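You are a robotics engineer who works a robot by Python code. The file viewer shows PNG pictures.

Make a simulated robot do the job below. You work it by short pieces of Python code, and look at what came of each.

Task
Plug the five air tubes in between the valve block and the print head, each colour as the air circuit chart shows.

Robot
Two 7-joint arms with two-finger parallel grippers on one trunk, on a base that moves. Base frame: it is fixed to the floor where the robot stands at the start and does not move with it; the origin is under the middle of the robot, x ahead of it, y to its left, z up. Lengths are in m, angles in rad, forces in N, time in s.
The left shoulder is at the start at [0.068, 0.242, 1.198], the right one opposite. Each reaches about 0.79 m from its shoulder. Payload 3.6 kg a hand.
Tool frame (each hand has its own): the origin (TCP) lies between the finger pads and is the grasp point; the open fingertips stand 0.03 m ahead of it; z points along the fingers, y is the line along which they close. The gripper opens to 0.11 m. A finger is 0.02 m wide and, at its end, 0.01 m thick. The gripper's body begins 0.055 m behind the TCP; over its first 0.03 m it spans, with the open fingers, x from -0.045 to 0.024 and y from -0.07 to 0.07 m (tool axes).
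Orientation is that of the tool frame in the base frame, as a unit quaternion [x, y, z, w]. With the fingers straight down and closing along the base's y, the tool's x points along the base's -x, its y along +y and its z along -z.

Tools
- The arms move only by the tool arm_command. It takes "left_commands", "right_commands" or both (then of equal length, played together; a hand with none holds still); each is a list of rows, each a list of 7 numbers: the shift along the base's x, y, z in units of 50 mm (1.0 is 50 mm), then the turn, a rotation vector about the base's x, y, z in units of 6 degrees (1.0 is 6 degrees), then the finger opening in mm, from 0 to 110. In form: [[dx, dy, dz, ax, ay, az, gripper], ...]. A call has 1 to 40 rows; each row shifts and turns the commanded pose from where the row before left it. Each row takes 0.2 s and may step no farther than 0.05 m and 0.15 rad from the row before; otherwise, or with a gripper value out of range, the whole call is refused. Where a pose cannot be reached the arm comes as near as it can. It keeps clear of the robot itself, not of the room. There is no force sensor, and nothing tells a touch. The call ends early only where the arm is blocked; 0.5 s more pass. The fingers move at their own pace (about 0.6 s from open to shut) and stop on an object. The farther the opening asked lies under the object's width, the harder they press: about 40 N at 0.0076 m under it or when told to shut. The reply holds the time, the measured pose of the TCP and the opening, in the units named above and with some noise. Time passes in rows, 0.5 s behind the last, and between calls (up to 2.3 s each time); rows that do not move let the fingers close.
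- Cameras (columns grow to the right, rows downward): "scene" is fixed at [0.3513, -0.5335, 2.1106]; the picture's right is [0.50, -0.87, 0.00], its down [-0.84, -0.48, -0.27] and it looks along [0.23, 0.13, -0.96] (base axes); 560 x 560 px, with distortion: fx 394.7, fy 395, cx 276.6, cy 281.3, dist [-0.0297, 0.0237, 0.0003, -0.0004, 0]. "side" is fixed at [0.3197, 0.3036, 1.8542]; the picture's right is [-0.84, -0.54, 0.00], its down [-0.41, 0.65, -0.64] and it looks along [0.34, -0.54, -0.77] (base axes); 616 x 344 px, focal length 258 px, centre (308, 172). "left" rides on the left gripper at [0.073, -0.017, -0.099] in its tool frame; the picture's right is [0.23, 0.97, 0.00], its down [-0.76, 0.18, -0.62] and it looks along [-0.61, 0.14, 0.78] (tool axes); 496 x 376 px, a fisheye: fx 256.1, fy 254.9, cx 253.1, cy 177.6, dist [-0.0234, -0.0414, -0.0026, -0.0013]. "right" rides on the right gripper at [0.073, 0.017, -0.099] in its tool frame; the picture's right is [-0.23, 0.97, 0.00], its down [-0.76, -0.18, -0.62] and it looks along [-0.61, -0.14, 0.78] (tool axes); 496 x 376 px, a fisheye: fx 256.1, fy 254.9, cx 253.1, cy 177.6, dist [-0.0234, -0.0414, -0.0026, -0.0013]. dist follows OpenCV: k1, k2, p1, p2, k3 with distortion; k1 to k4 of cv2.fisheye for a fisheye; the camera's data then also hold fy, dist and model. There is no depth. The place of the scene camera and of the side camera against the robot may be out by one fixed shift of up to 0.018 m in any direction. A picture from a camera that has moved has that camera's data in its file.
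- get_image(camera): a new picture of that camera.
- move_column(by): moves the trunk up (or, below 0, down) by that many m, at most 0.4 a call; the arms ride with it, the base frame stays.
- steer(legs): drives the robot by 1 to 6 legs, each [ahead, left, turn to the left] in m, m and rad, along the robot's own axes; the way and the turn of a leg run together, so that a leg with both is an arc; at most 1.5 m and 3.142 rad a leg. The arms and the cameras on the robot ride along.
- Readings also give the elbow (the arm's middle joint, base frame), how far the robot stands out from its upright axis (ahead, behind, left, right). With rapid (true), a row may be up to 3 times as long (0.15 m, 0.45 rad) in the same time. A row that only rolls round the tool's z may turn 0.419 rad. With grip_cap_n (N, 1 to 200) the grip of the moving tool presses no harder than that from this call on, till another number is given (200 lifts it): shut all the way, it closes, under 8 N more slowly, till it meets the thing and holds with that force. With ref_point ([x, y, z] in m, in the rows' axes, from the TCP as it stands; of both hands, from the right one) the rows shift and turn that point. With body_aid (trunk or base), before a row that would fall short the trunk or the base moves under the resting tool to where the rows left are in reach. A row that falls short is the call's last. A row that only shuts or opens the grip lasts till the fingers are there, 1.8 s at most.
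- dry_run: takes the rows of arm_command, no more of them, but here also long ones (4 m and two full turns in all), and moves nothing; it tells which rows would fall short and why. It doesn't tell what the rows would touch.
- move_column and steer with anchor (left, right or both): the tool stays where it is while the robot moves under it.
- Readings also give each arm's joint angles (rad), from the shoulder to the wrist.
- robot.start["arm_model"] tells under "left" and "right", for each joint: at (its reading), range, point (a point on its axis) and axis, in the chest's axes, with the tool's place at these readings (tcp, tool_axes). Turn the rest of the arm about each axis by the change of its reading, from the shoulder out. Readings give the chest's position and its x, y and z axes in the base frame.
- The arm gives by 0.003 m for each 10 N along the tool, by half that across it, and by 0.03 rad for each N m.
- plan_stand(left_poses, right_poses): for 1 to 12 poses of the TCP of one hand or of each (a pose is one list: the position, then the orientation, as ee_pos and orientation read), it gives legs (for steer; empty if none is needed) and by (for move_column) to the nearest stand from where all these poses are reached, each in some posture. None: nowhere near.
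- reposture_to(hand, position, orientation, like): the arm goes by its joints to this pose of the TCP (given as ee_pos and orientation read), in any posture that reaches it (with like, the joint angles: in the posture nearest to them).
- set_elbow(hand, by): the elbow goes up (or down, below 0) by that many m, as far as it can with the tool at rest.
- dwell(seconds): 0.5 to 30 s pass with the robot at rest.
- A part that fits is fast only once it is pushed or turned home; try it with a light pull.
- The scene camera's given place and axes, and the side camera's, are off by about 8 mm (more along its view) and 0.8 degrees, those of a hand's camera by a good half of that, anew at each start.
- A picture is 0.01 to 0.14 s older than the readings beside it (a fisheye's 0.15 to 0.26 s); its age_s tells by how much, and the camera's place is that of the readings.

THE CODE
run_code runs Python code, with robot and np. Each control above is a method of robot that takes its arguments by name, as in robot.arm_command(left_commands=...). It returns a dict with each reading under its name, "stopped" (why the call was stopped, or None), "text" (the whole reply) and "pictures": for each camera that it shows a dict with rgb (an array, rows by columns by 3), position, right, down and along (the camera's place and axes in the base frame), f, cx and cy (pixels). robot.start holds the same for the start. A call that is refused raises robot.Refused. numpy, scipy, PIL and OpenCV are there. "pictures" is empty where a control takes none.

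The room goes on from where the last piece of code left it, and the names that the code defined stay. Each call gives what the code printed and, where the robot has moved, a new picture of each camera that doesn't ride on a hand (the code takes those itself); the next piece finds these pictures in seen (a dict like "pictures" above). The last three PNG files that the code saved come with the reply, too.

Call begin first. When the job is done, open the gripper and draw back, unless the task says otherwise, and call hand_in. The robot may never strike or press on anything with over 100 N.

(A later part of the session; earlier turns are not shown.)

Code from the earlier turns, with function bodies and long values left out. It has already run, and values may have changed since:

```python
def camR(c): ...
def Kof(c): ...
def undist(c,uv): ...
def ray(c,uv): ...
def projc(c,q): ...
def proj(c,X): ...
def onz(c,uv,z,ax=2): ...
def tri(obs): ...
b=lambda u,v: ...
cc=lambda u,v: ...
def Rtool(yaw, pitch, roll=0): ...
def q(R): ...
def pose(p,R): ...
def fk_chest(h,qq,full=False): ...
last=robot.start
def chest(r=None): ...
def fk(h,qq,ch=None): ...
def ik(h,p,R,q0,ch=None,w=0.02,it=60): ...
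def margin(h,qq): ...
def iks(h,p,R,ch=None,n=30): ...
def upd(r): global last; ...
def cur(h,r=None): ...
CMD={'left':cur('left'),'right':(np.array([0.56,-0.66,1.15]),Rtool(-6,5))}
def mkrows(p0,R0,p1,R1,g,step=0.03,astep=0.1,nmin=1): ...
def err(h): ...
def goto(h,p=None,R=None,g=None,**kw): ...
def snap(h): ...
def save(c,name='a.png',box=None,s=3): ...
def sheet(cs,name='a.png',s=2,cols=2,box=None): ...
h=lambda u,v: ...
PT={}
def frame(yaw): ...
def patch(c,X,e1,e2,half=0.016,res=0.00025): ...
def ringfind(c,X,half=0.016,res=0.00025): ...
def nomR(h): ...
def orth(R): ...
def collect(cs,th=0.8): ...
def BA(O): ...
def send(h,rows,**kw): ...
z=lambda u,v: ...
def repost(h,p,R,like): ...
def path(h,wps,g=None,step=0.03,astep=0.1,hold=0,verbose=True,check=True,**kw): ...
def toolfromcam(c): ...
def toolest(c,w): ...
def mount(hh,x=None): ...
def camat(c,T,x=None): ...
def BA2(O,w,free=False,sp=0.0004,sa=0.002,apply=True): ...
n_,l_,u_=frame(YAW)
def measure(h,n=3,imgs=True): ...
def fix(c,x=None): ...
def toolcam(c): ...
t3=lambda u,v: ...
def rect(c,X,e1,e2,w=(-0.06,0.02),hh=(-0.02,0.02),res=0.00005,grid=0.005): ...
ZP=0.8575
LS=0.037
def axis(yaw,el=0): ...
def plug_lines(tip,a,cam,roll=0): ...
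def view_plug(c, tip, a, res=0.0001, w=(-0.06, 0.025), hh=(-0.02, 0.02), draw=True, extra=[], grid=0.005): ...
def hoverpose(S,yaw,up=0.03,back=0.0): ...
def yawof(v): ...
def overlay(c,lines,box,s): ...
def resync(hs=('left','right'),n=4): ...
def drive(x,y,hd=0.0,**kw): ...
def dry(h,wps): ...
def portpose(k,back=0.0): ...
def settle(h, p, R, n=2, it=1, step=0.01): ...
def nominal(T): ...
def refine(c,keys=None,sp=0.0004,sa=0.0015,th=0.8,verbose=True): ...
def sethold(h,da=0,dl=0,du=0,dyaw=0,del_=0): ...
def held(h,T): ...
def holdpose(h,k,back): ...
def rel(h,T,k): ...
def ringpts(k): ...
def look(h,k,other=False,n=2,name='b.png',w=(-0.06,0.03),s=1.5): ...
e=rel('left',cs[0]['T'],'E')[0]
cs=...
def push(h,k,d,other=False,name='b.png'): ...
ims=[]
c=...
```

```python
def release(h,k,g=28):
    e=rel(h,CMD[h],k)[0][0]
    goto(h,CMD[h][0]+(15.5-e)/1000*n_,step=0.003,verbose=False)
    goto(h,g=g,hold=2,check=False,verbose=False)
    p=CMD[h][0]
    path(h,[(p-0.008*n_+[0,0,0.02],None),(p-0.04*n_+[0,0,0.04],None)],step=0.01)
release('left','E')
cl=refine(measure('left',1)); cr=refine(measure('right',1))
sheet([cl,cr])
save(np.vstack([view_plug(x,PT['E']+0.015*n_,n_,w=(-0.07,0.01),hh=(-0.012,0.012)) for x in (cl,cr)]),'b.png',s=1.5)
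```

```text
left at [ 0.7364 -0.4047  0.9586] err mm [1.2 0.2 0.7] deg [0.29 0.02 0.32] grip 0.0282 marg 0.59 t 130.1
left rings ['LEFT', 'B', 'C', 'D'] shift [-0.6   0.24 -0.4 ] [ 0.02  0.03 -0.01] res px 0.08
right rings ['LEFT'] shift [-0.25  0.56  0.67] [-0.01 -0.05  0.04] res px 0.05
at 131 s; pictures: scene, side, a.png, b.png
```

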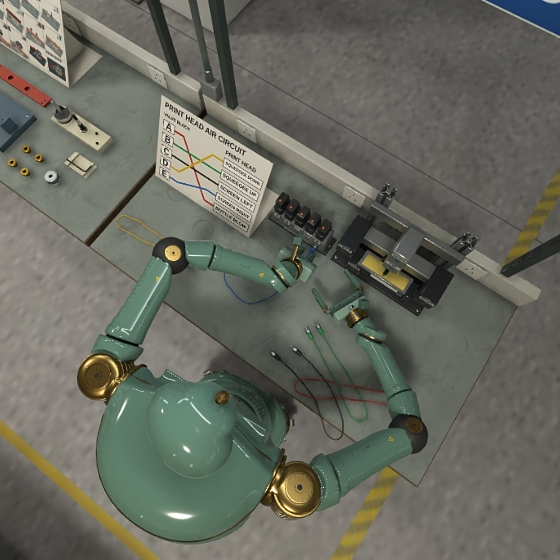

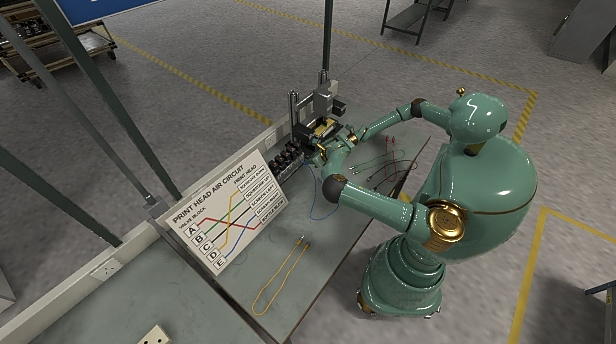

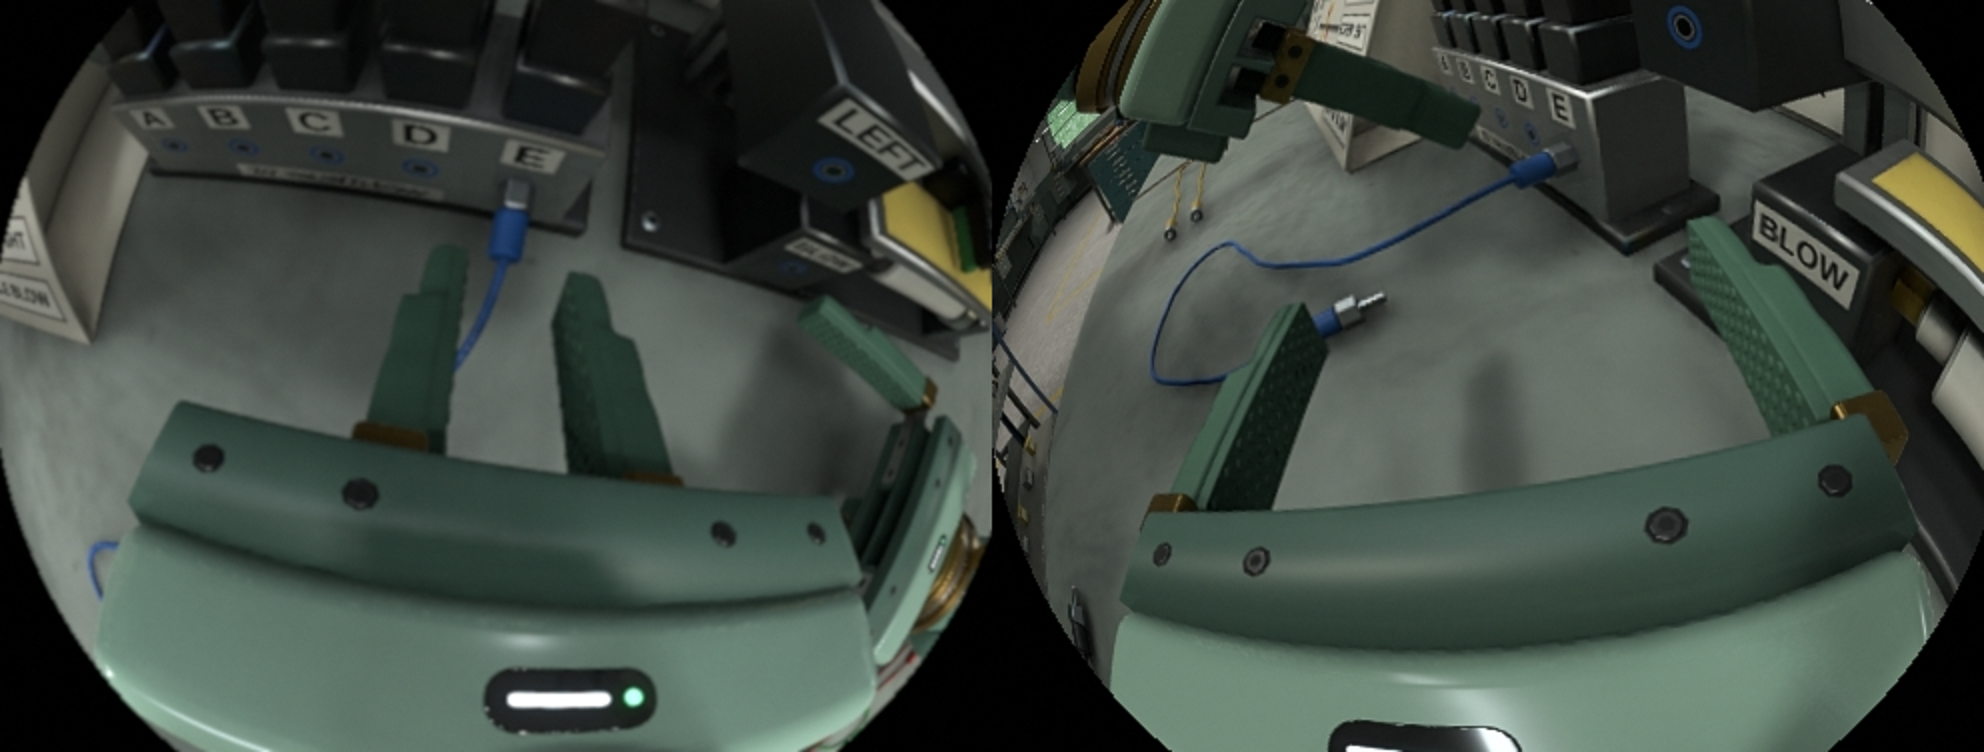

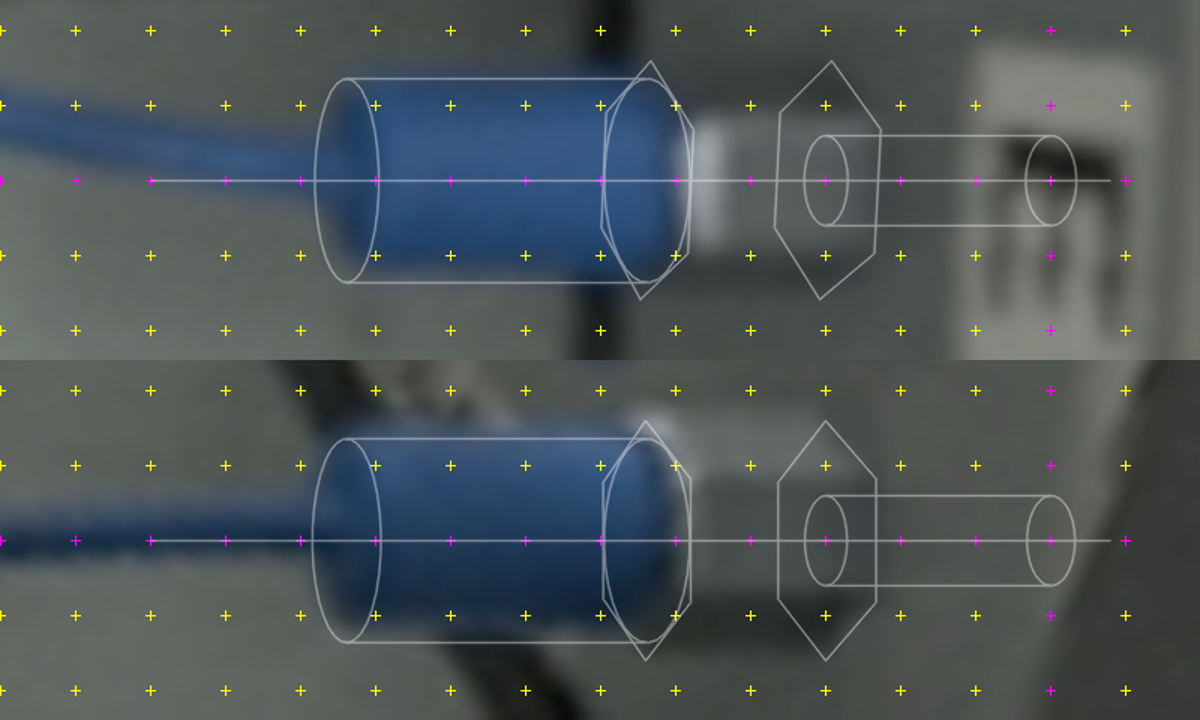

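```python
tip=onz(cr,h(1385-992,296),ZP); mid=onz(cr,h(1337-992,317),ZP); yw=yawof(tip-mid); print(tip,mid,yw)
path('left',[([0.66,-0.33,1.03],None),([0.58,-0.12,1.08],Rtool(-30,35))])
S=tip-LS*axis(yw)
p,R=hoverpose(S,yw,0.035)
print(dry('right',[([0.66,-0.52,1.0],Rtool(20,35)),(p,R),hoverpose(S,yw,0),hoverpose(S,yw,0.1),portpose('RIGHT',0.06),portpose('RIGHT',-0.02)]))
path('right',[([0.66,-0.52,1.0],Rtool(20,35)),(p+[0,0,0.05],R),(p,R)],g=26,hold=1)
c=measure('right',2); print(last['right_joint angles'],c['T'][0]-CMD['right'][0])
save(c,'a.png',s=2)
save(view_plug(c,tip,axis(yw)),'b.png',s=1.3)
```

```text
[ 0.698  -0.3878  0.8575] [ 0.6704 -0.3812  0.8575] -13.447110928379475
left at [ 0.5797 -0.1197  1.0809] err mm [-0.3  0.3  0.9] deg [ 0.29 -0.17  0.25] grip 0.0282 marg 0.2 t 134.3
every row is in reach
right at [ 0.6487 -0.3758  0.9114] err mm [ 0.8  0.  -3. ] deg [-0.34 -0.08  0.13] grip 0.0266 marg 0.32 t 138.5
[0.955, -0.077, -1.173, 1.466, 0.67, -2.114, -1.082] [ 0.0009  0.0001 -0.0024]
at 140 s; pictures: scene, side, a.png, b.png
```

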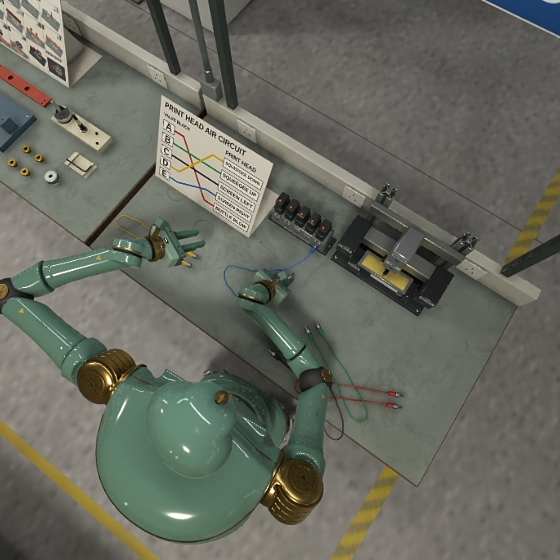

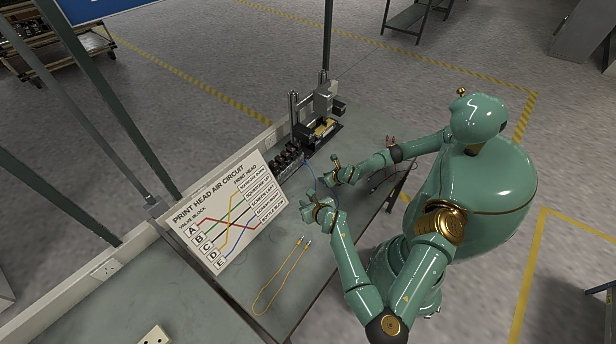

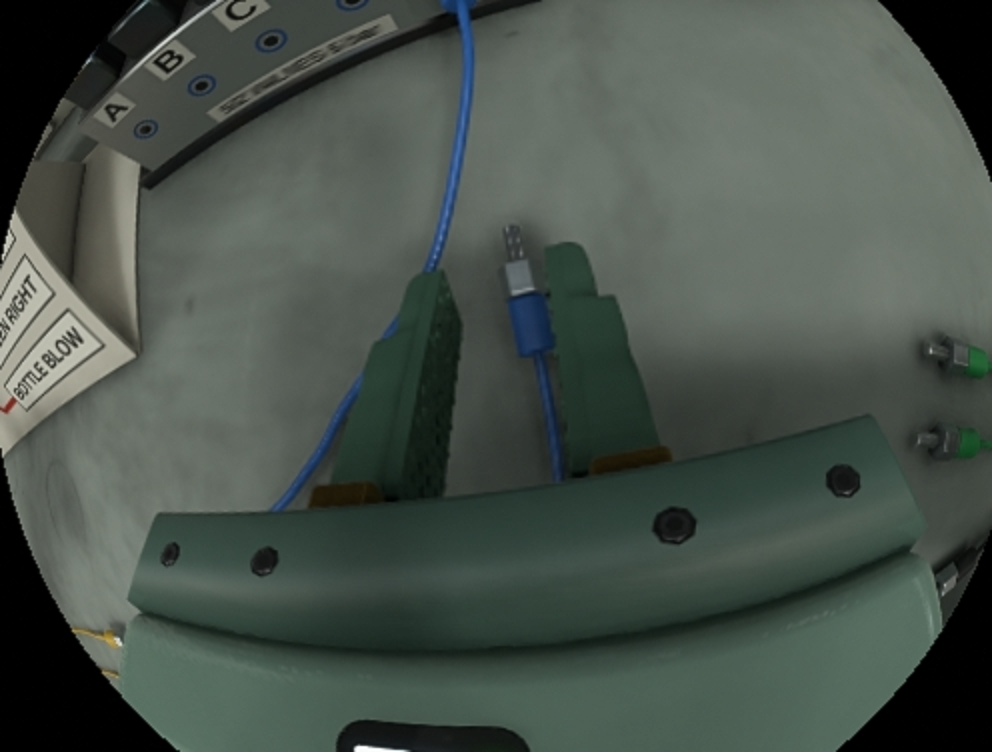

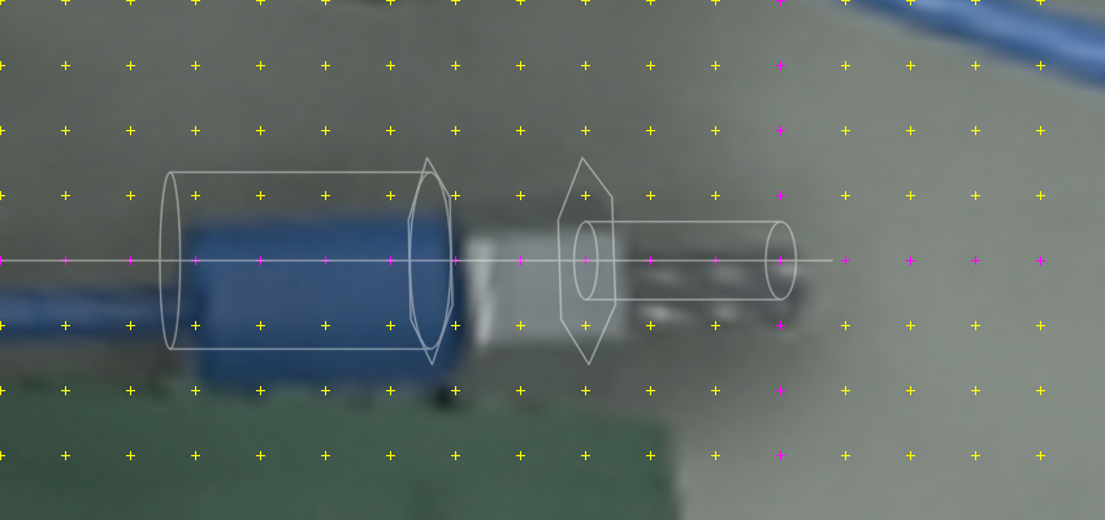

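```python
def adj(tip,yw,da,dright_tip,dright_rear=None):
    f,l,_=frame(yw); dright_rear=dright_tip if dright_rear is None else dright_rear
    return tip+da/1000*f-dright_tip/1000*l, yw+np.degrees((dright_rear-dright_tip)/47)
def grasp(h,tip,yw,lift=0.04,g=None,dz=0.0):
    S=tip-LS*axis(yw)+[0,0,dz]
    p,R=hoverpose(S,yw,0.0)
    goto(h,p+[0,0,0.012],R,step=0.015,g=g,verbose=False)
    c=measure(h,2); print('err',((c['T'][0]-CMD[h][0])*1000).round(1)); CMD[h]=c['T']
    goto(h,p+[0,0,0.001],R,step=0.005,verbose=False)
    c0=measure(h,3); print('err',((c0['T'][0]-p)*1000).round(1))
    e=c0['T'][0]-p
    if np.abs(e).max()>0.0004:
        goto(h,CMD[h][0]-0.8*e,verbose=False)
    goto(h,g=0,hold=2,check=False,verbose=False)
    c1=measure(h,3); e=c1['T'][0]-p; print('closed err',(e*1000).round(1),'grip',last[h+'_grip_width'])
    goto(h,CMD[h][0]+[0,0,lift],step=0.01)
    c2=measure(h,2)
    sethold(h,0,0,-e[2]*1000-dz*1000)
    save(np.vstack([view_plug(x,*held(h,x['T']),hh=(-0.015,0.015)) for x in (c0,c1,c2)]),'b.png',s=1.3)
    save(c2,'a.png',s=2)
    return c2
tip,yw=adj(tip,yw,1.2,2.3,4.0)
CMD['right']=c['T']
c2=grasp('right',tip,yw)
```

```text
err [-0.6 -1.   0.9]
err [-0.3  1.4  1. ]
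closed err [ 0.3  0.6 -0.1] grip 0.0118
right at [ 0.6487 -0.3806  0.9223] err mm [0.4 0.7 2.7] deg [0.07 0.36 0.21] grip 0.0118 marg 0.35 t 148.0
at 149 s; pictures: scene, side, b.png, a.png
```

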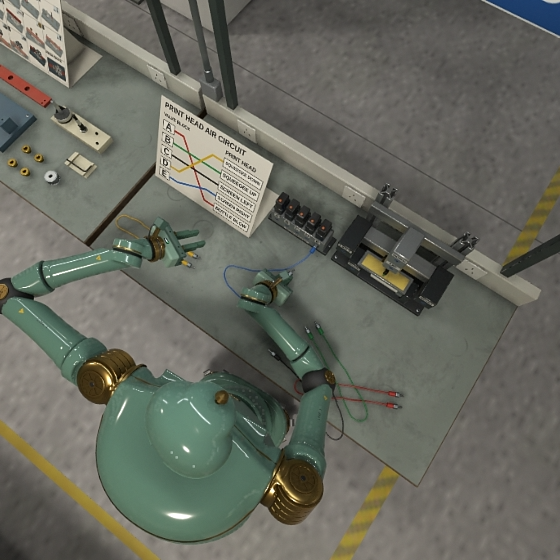

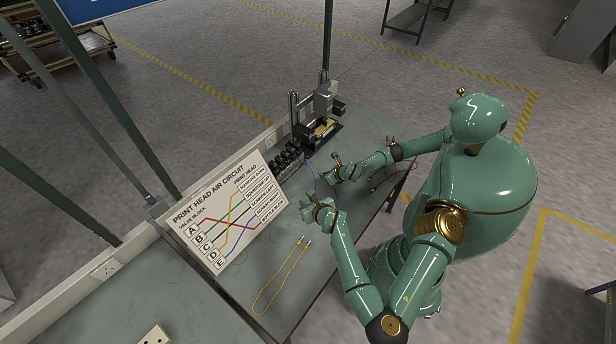

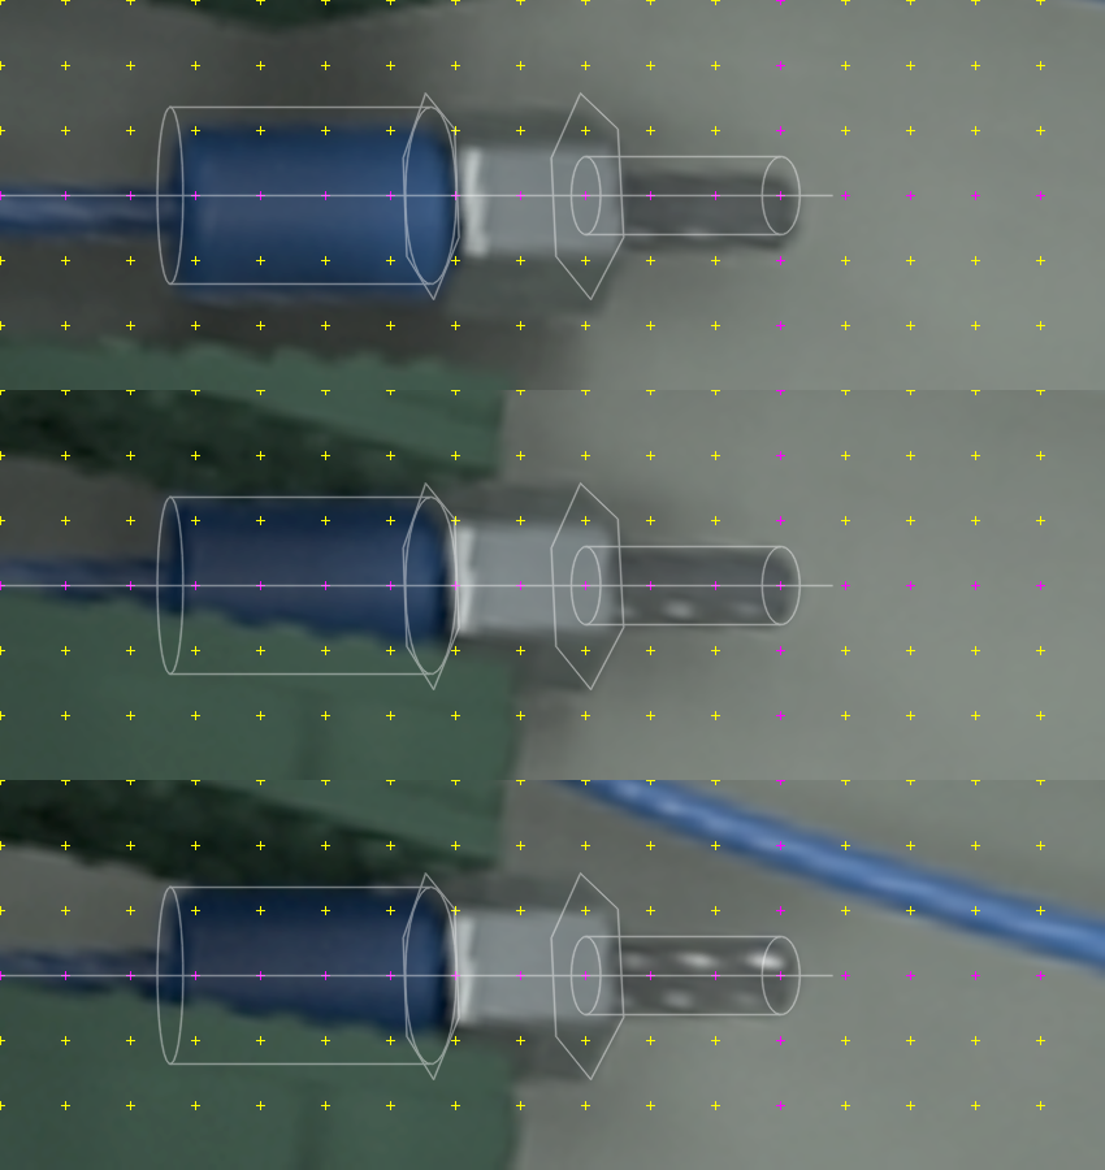

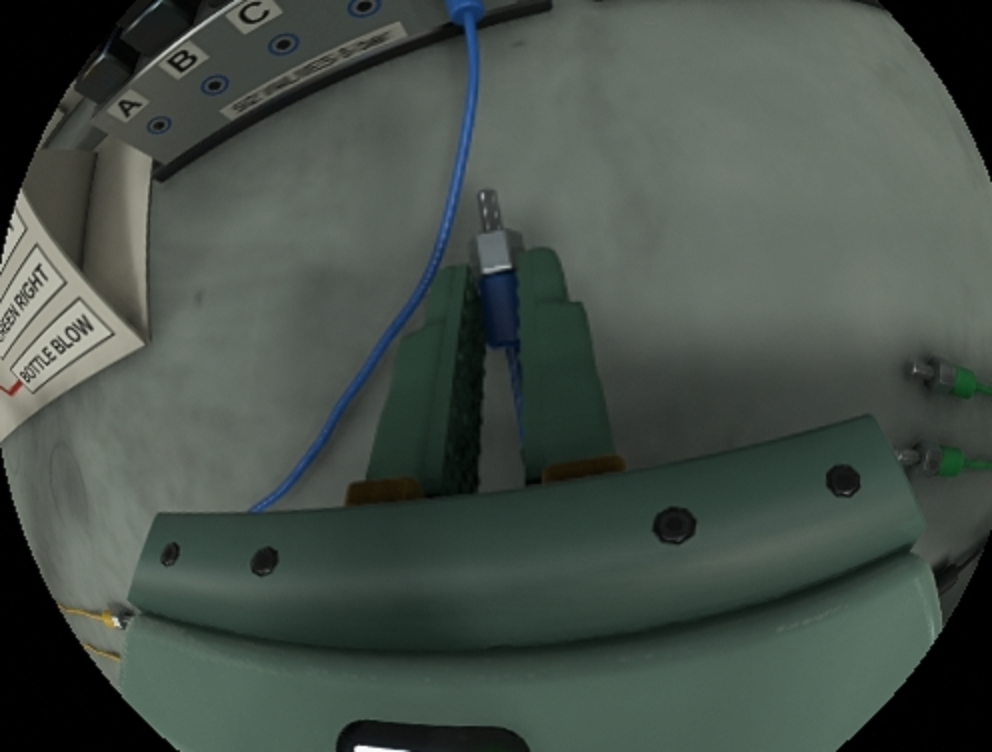

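```python
sethold('right',-0.3,0.05,0.1,-0.4,0)
p,R=holdpose('right','RIGHT',0.025)
path('right',[([0.65,-0.45,0.96],R),([0.645,-0.6,1.0],R),(p-0.04*n_,R),(p,R)],step=0.02)
cs=look('right','RIGHT',w=(-0.06,0.04))
save(cs[0],'a.png',s=2)
```

```text
right at [ 0.696  -0.774   1.0022] err mm [ 0.7 -0.1  0.7] deg [0.21 0.28 0.24] grip 0.0118 marg 0.62 t 154.0
right rings ['RIGHT'] shift [-0.29  0.94 -0.14] [0.01 0.01 0.04] res px 0.05
tip-port [-25.04   1.31   0.4 ] [ 0.17 -0.21]
at 155 s; pictures: scene, side, b.png, a.png
```

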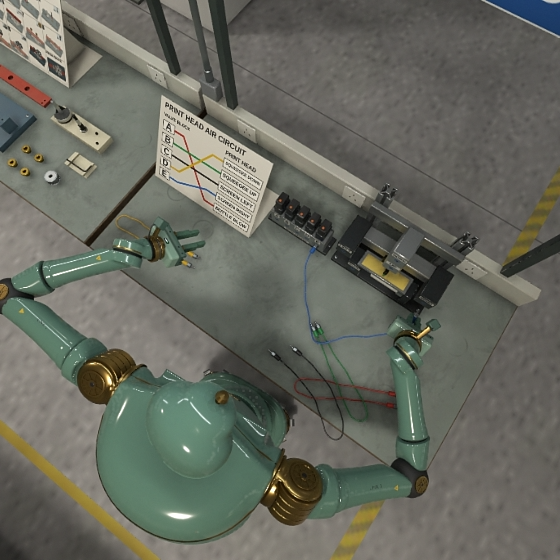

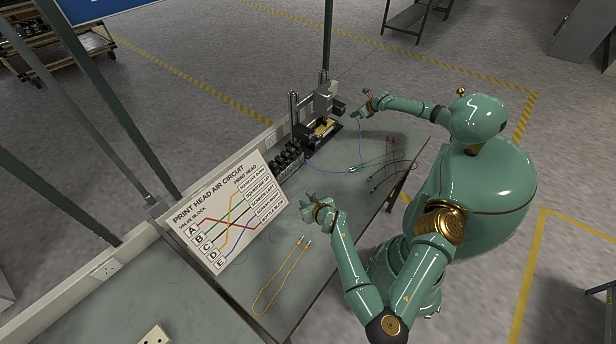

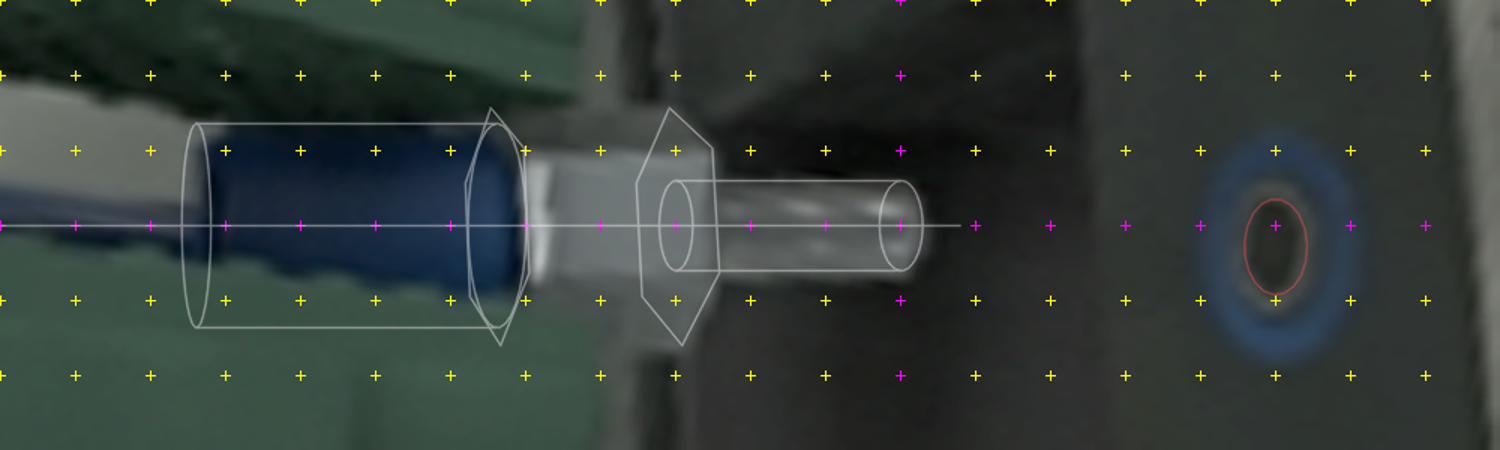

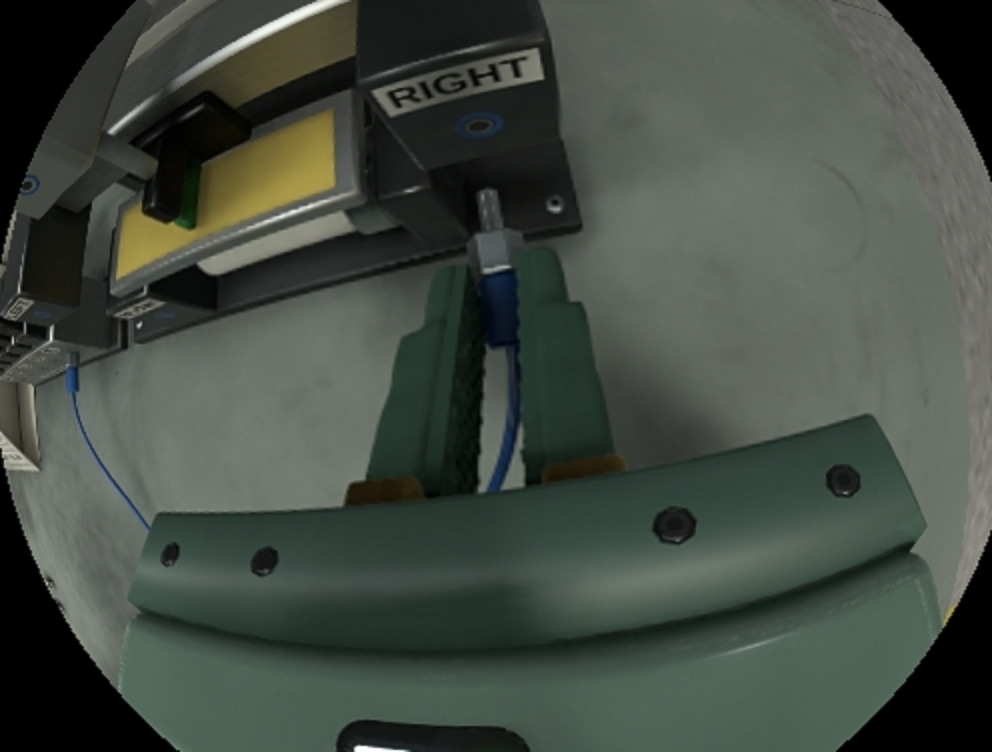

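```python
def lineup(h,k,c,back=0.002,tol=0.35,it=4):
    for i in range(it):
        CMD[h]=c['T']
        goto(h,*holdpose(h,k,back),step=0.006,verbose=False)
        c=refine(measure(h,3),verbose=False); e,an=rel(h,c['T'],k); print('tip-port',e,an)
        if max(abs(e[1:]))<tol: break
    return c
def vp(h,k,c,w=(-0.06,0.015)): return view_plug(c,*held(h,c['T']),w=w,hh=(-0.012,0.012),extra=[ringpts(k)])
sethold('right',-0.2,-0.2,0.1,-0.6,0)
c=lineup('right','RIGHT',cs[0]); ims=[vp('right','RIGHT',c)]
for d in [0.005,0.004]:
    c=push('right','RIGHT',d); ims.append(vp('right','RIGHT',c))
save(np.vstack(ims),'b.png',s=1.5)
```

```text
tip-port [-1.94  1.08  0.57] [-0.01 -0.05]
tip-port [-2.28 -0.4   1.09] [-0.08 -0.05]
tip-port [-1.07 -0.11 -2.04] [ 0.02 -0.05]
tip-port [-2.54 -0.28  0.05] [ 0.03 -0.05]
cmd [ 3.  0. -0.] real [0.59 0.37 1.09] [ 0.25 -0.08] grip 0.0118
cmd [ 7.  0. -0.] real [0.56 0.44 1.24] [ 0.1  -0.65] grip 0.0118
at 167 s; pictures: scene, side, b.png
```

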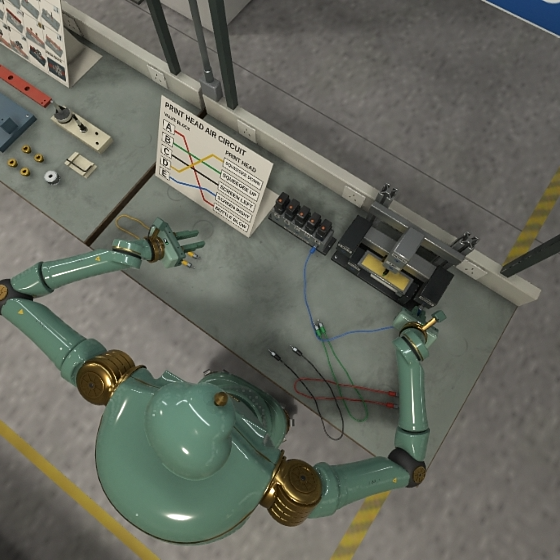

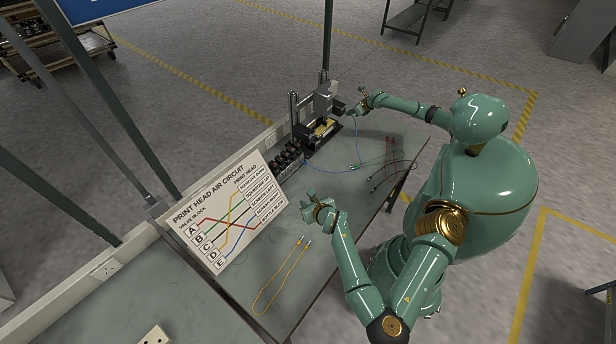

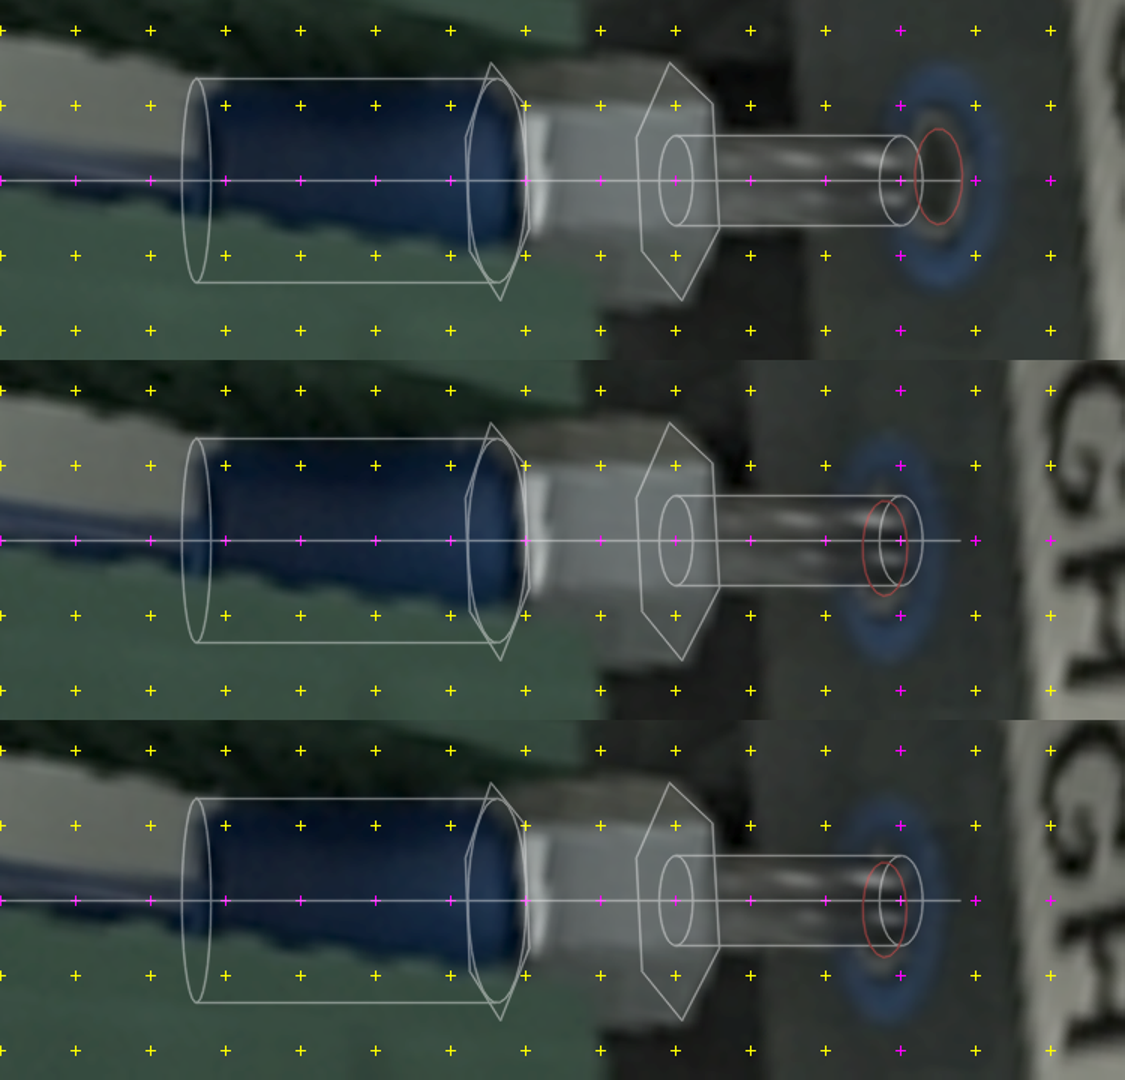

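```python
def nudge(h,k,dn,dl=0,du=0,n=2):
    goto(h,CMD[h][0]+(dn*n_+dl*l_+du*u_)/1000,step=0.002,verbose=False,check=False)
    c=refine(measure(h,n),verbose=False); print('cmd',rel(h,CMD[h],k)[0],'real',*rel(h,c['T'],k),'grip',last[h+'_grip_width']); return c
c=nudge('right','RIGHT',-6.5); ims=[vp('right','RIGHT',c)]
c=nudge('right','RIGHT',0,-0.4,-1.2); ims.append(vp('right','RIGHT',c))
c=nudge('right','RIGHT',3); ims.append(vp('right','RIGHT',c))
save(np.vstack(ims),'b.png',s=1.5)
```

```text
cmd [ 0.5  0.  -0. ] real [0.44 0.67 1.09] [0.1  0.16] grip 0.0118
cmd [ 0.5 -0.4 -1.2] real [-0.07  0.08  0.18] [0.07 0.24] grip 0.0118
cmd [ 3.5 -0.4 -1.2] real [ 1.98  0.32 -1.4 ] [ 0.15 -0.22] grip 0.0118
at 173 s; pictures: scene, side, b.png
```

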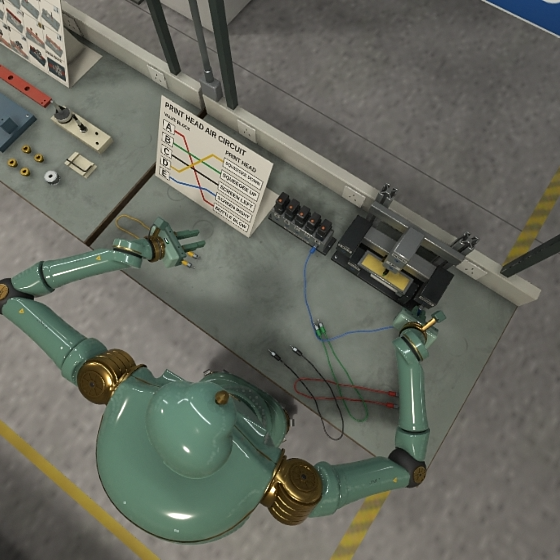

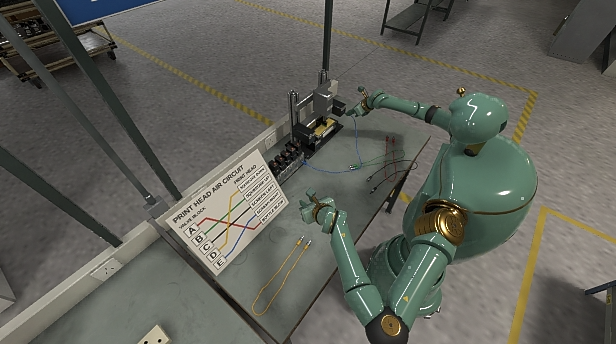

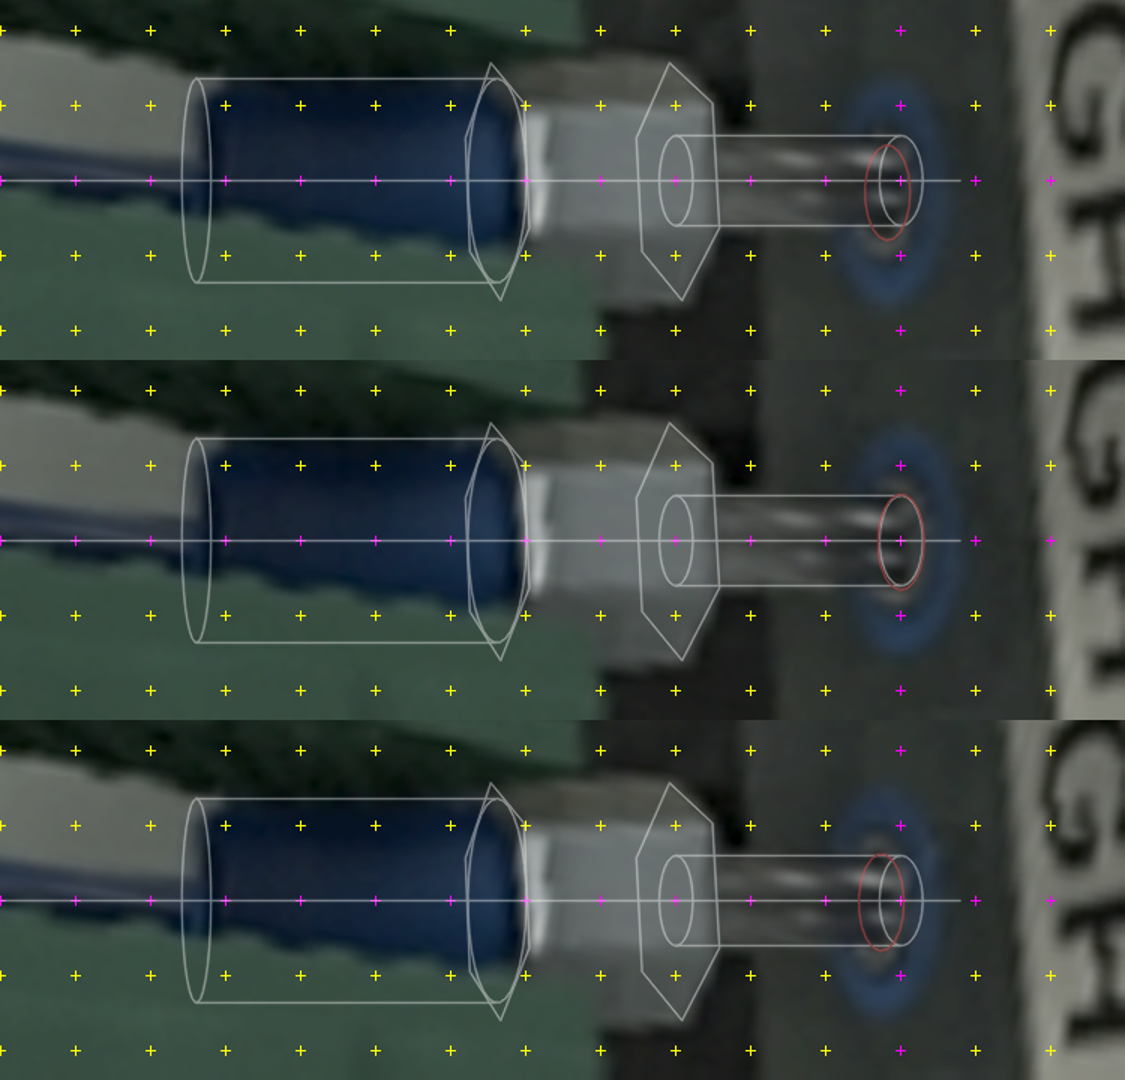

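```python
c=nudge('right','RIGHT',3.5,0,0.3); ims=[vp('right','RIGHT',c)]
if rel('right',c['T'],'RIGHT')[0][0]>3.2:
    for d in [6,6,3]:
        c=nudge('right','RIGHT',d); ims.append(vp('right','RIGHT',c))
save(np.vstack(ims),'b.png',s=1.3)
```

```text
cmd [ 7.  -0.4 -0.9] real [ 6.29  0.13 -1.73] [ 0.23 -0.34] grip 0.0118
no rings
cmd [13.  -0.4 -0.9] real [11.02 -0.39 -1.22] [ 0.14 -0.58] grip 0.0118
no rings
cmd [19.  -0.4 -0.9] real [15.39  0.09 -1.65] [ 0.09 -0.7 ] grip 0.0117
no rings
cmd [22.  -0.4 -0.9] real [15.59  0.33 -1.89] [ 0.15 -0.89] grip 0.0117
at 180 s; pictures: scene, side, b.png
```

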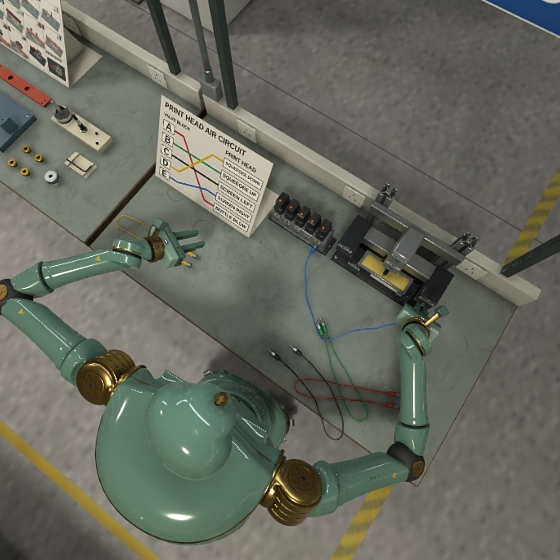

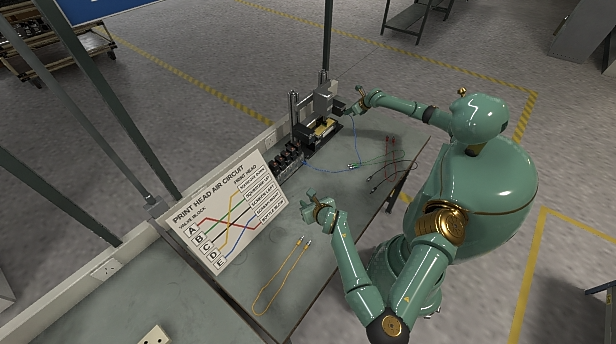

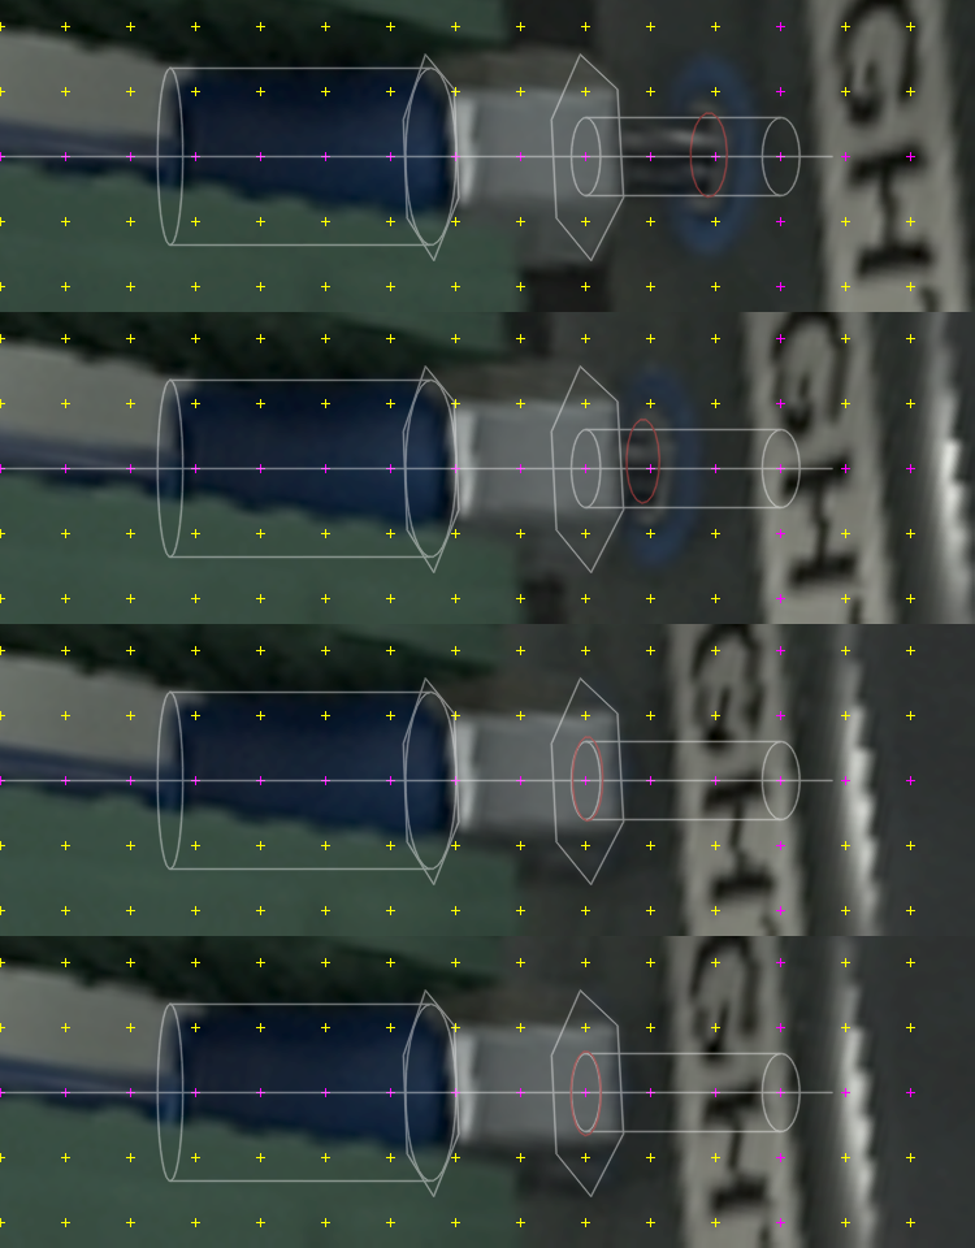

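```python
c=nudge('right','RIGHT',-10.2,n=3); ims=[vp('right','RIGHT',c)]
release('right','RIGHT')
c=measure('right',1); ims.append(view_plug(c,PT['RIGHT']+0.015*n_,n_,w=(-0.06,0.015),hh=(-0.012,0.012)))
save(np.vstack(ims),'b.png',s=1.3)
path('right',[([0.62,-0.72,1.08],Rtool(0,45)),([0.53,-0.62,1.0],Rtool(25,50))])
c=measure('right',1); save(c,'a.png',s=3)
```

```text
no rings
cmd [11.8 -0.4 -0.9] real [15.9   0.32 -0.77] [0.14 0.41] grip 0.0117
right at [ 0.6964 -0.7745  1.0404] err mm [ 0.7 -0.2 -0.2] deg [0.26 0.02 0.19] grip 0.0276 marg 0.6 t 186.6
right at [ 0.53   -0.6204  0.9992] err mm [ 0.  -0.4 -0.8] deg [ 0.03 -0.24  0.06] grip 0.0276 marg 0.0 t 189.6
at 190 s; pictures: scene, side, b.png, a.png
```

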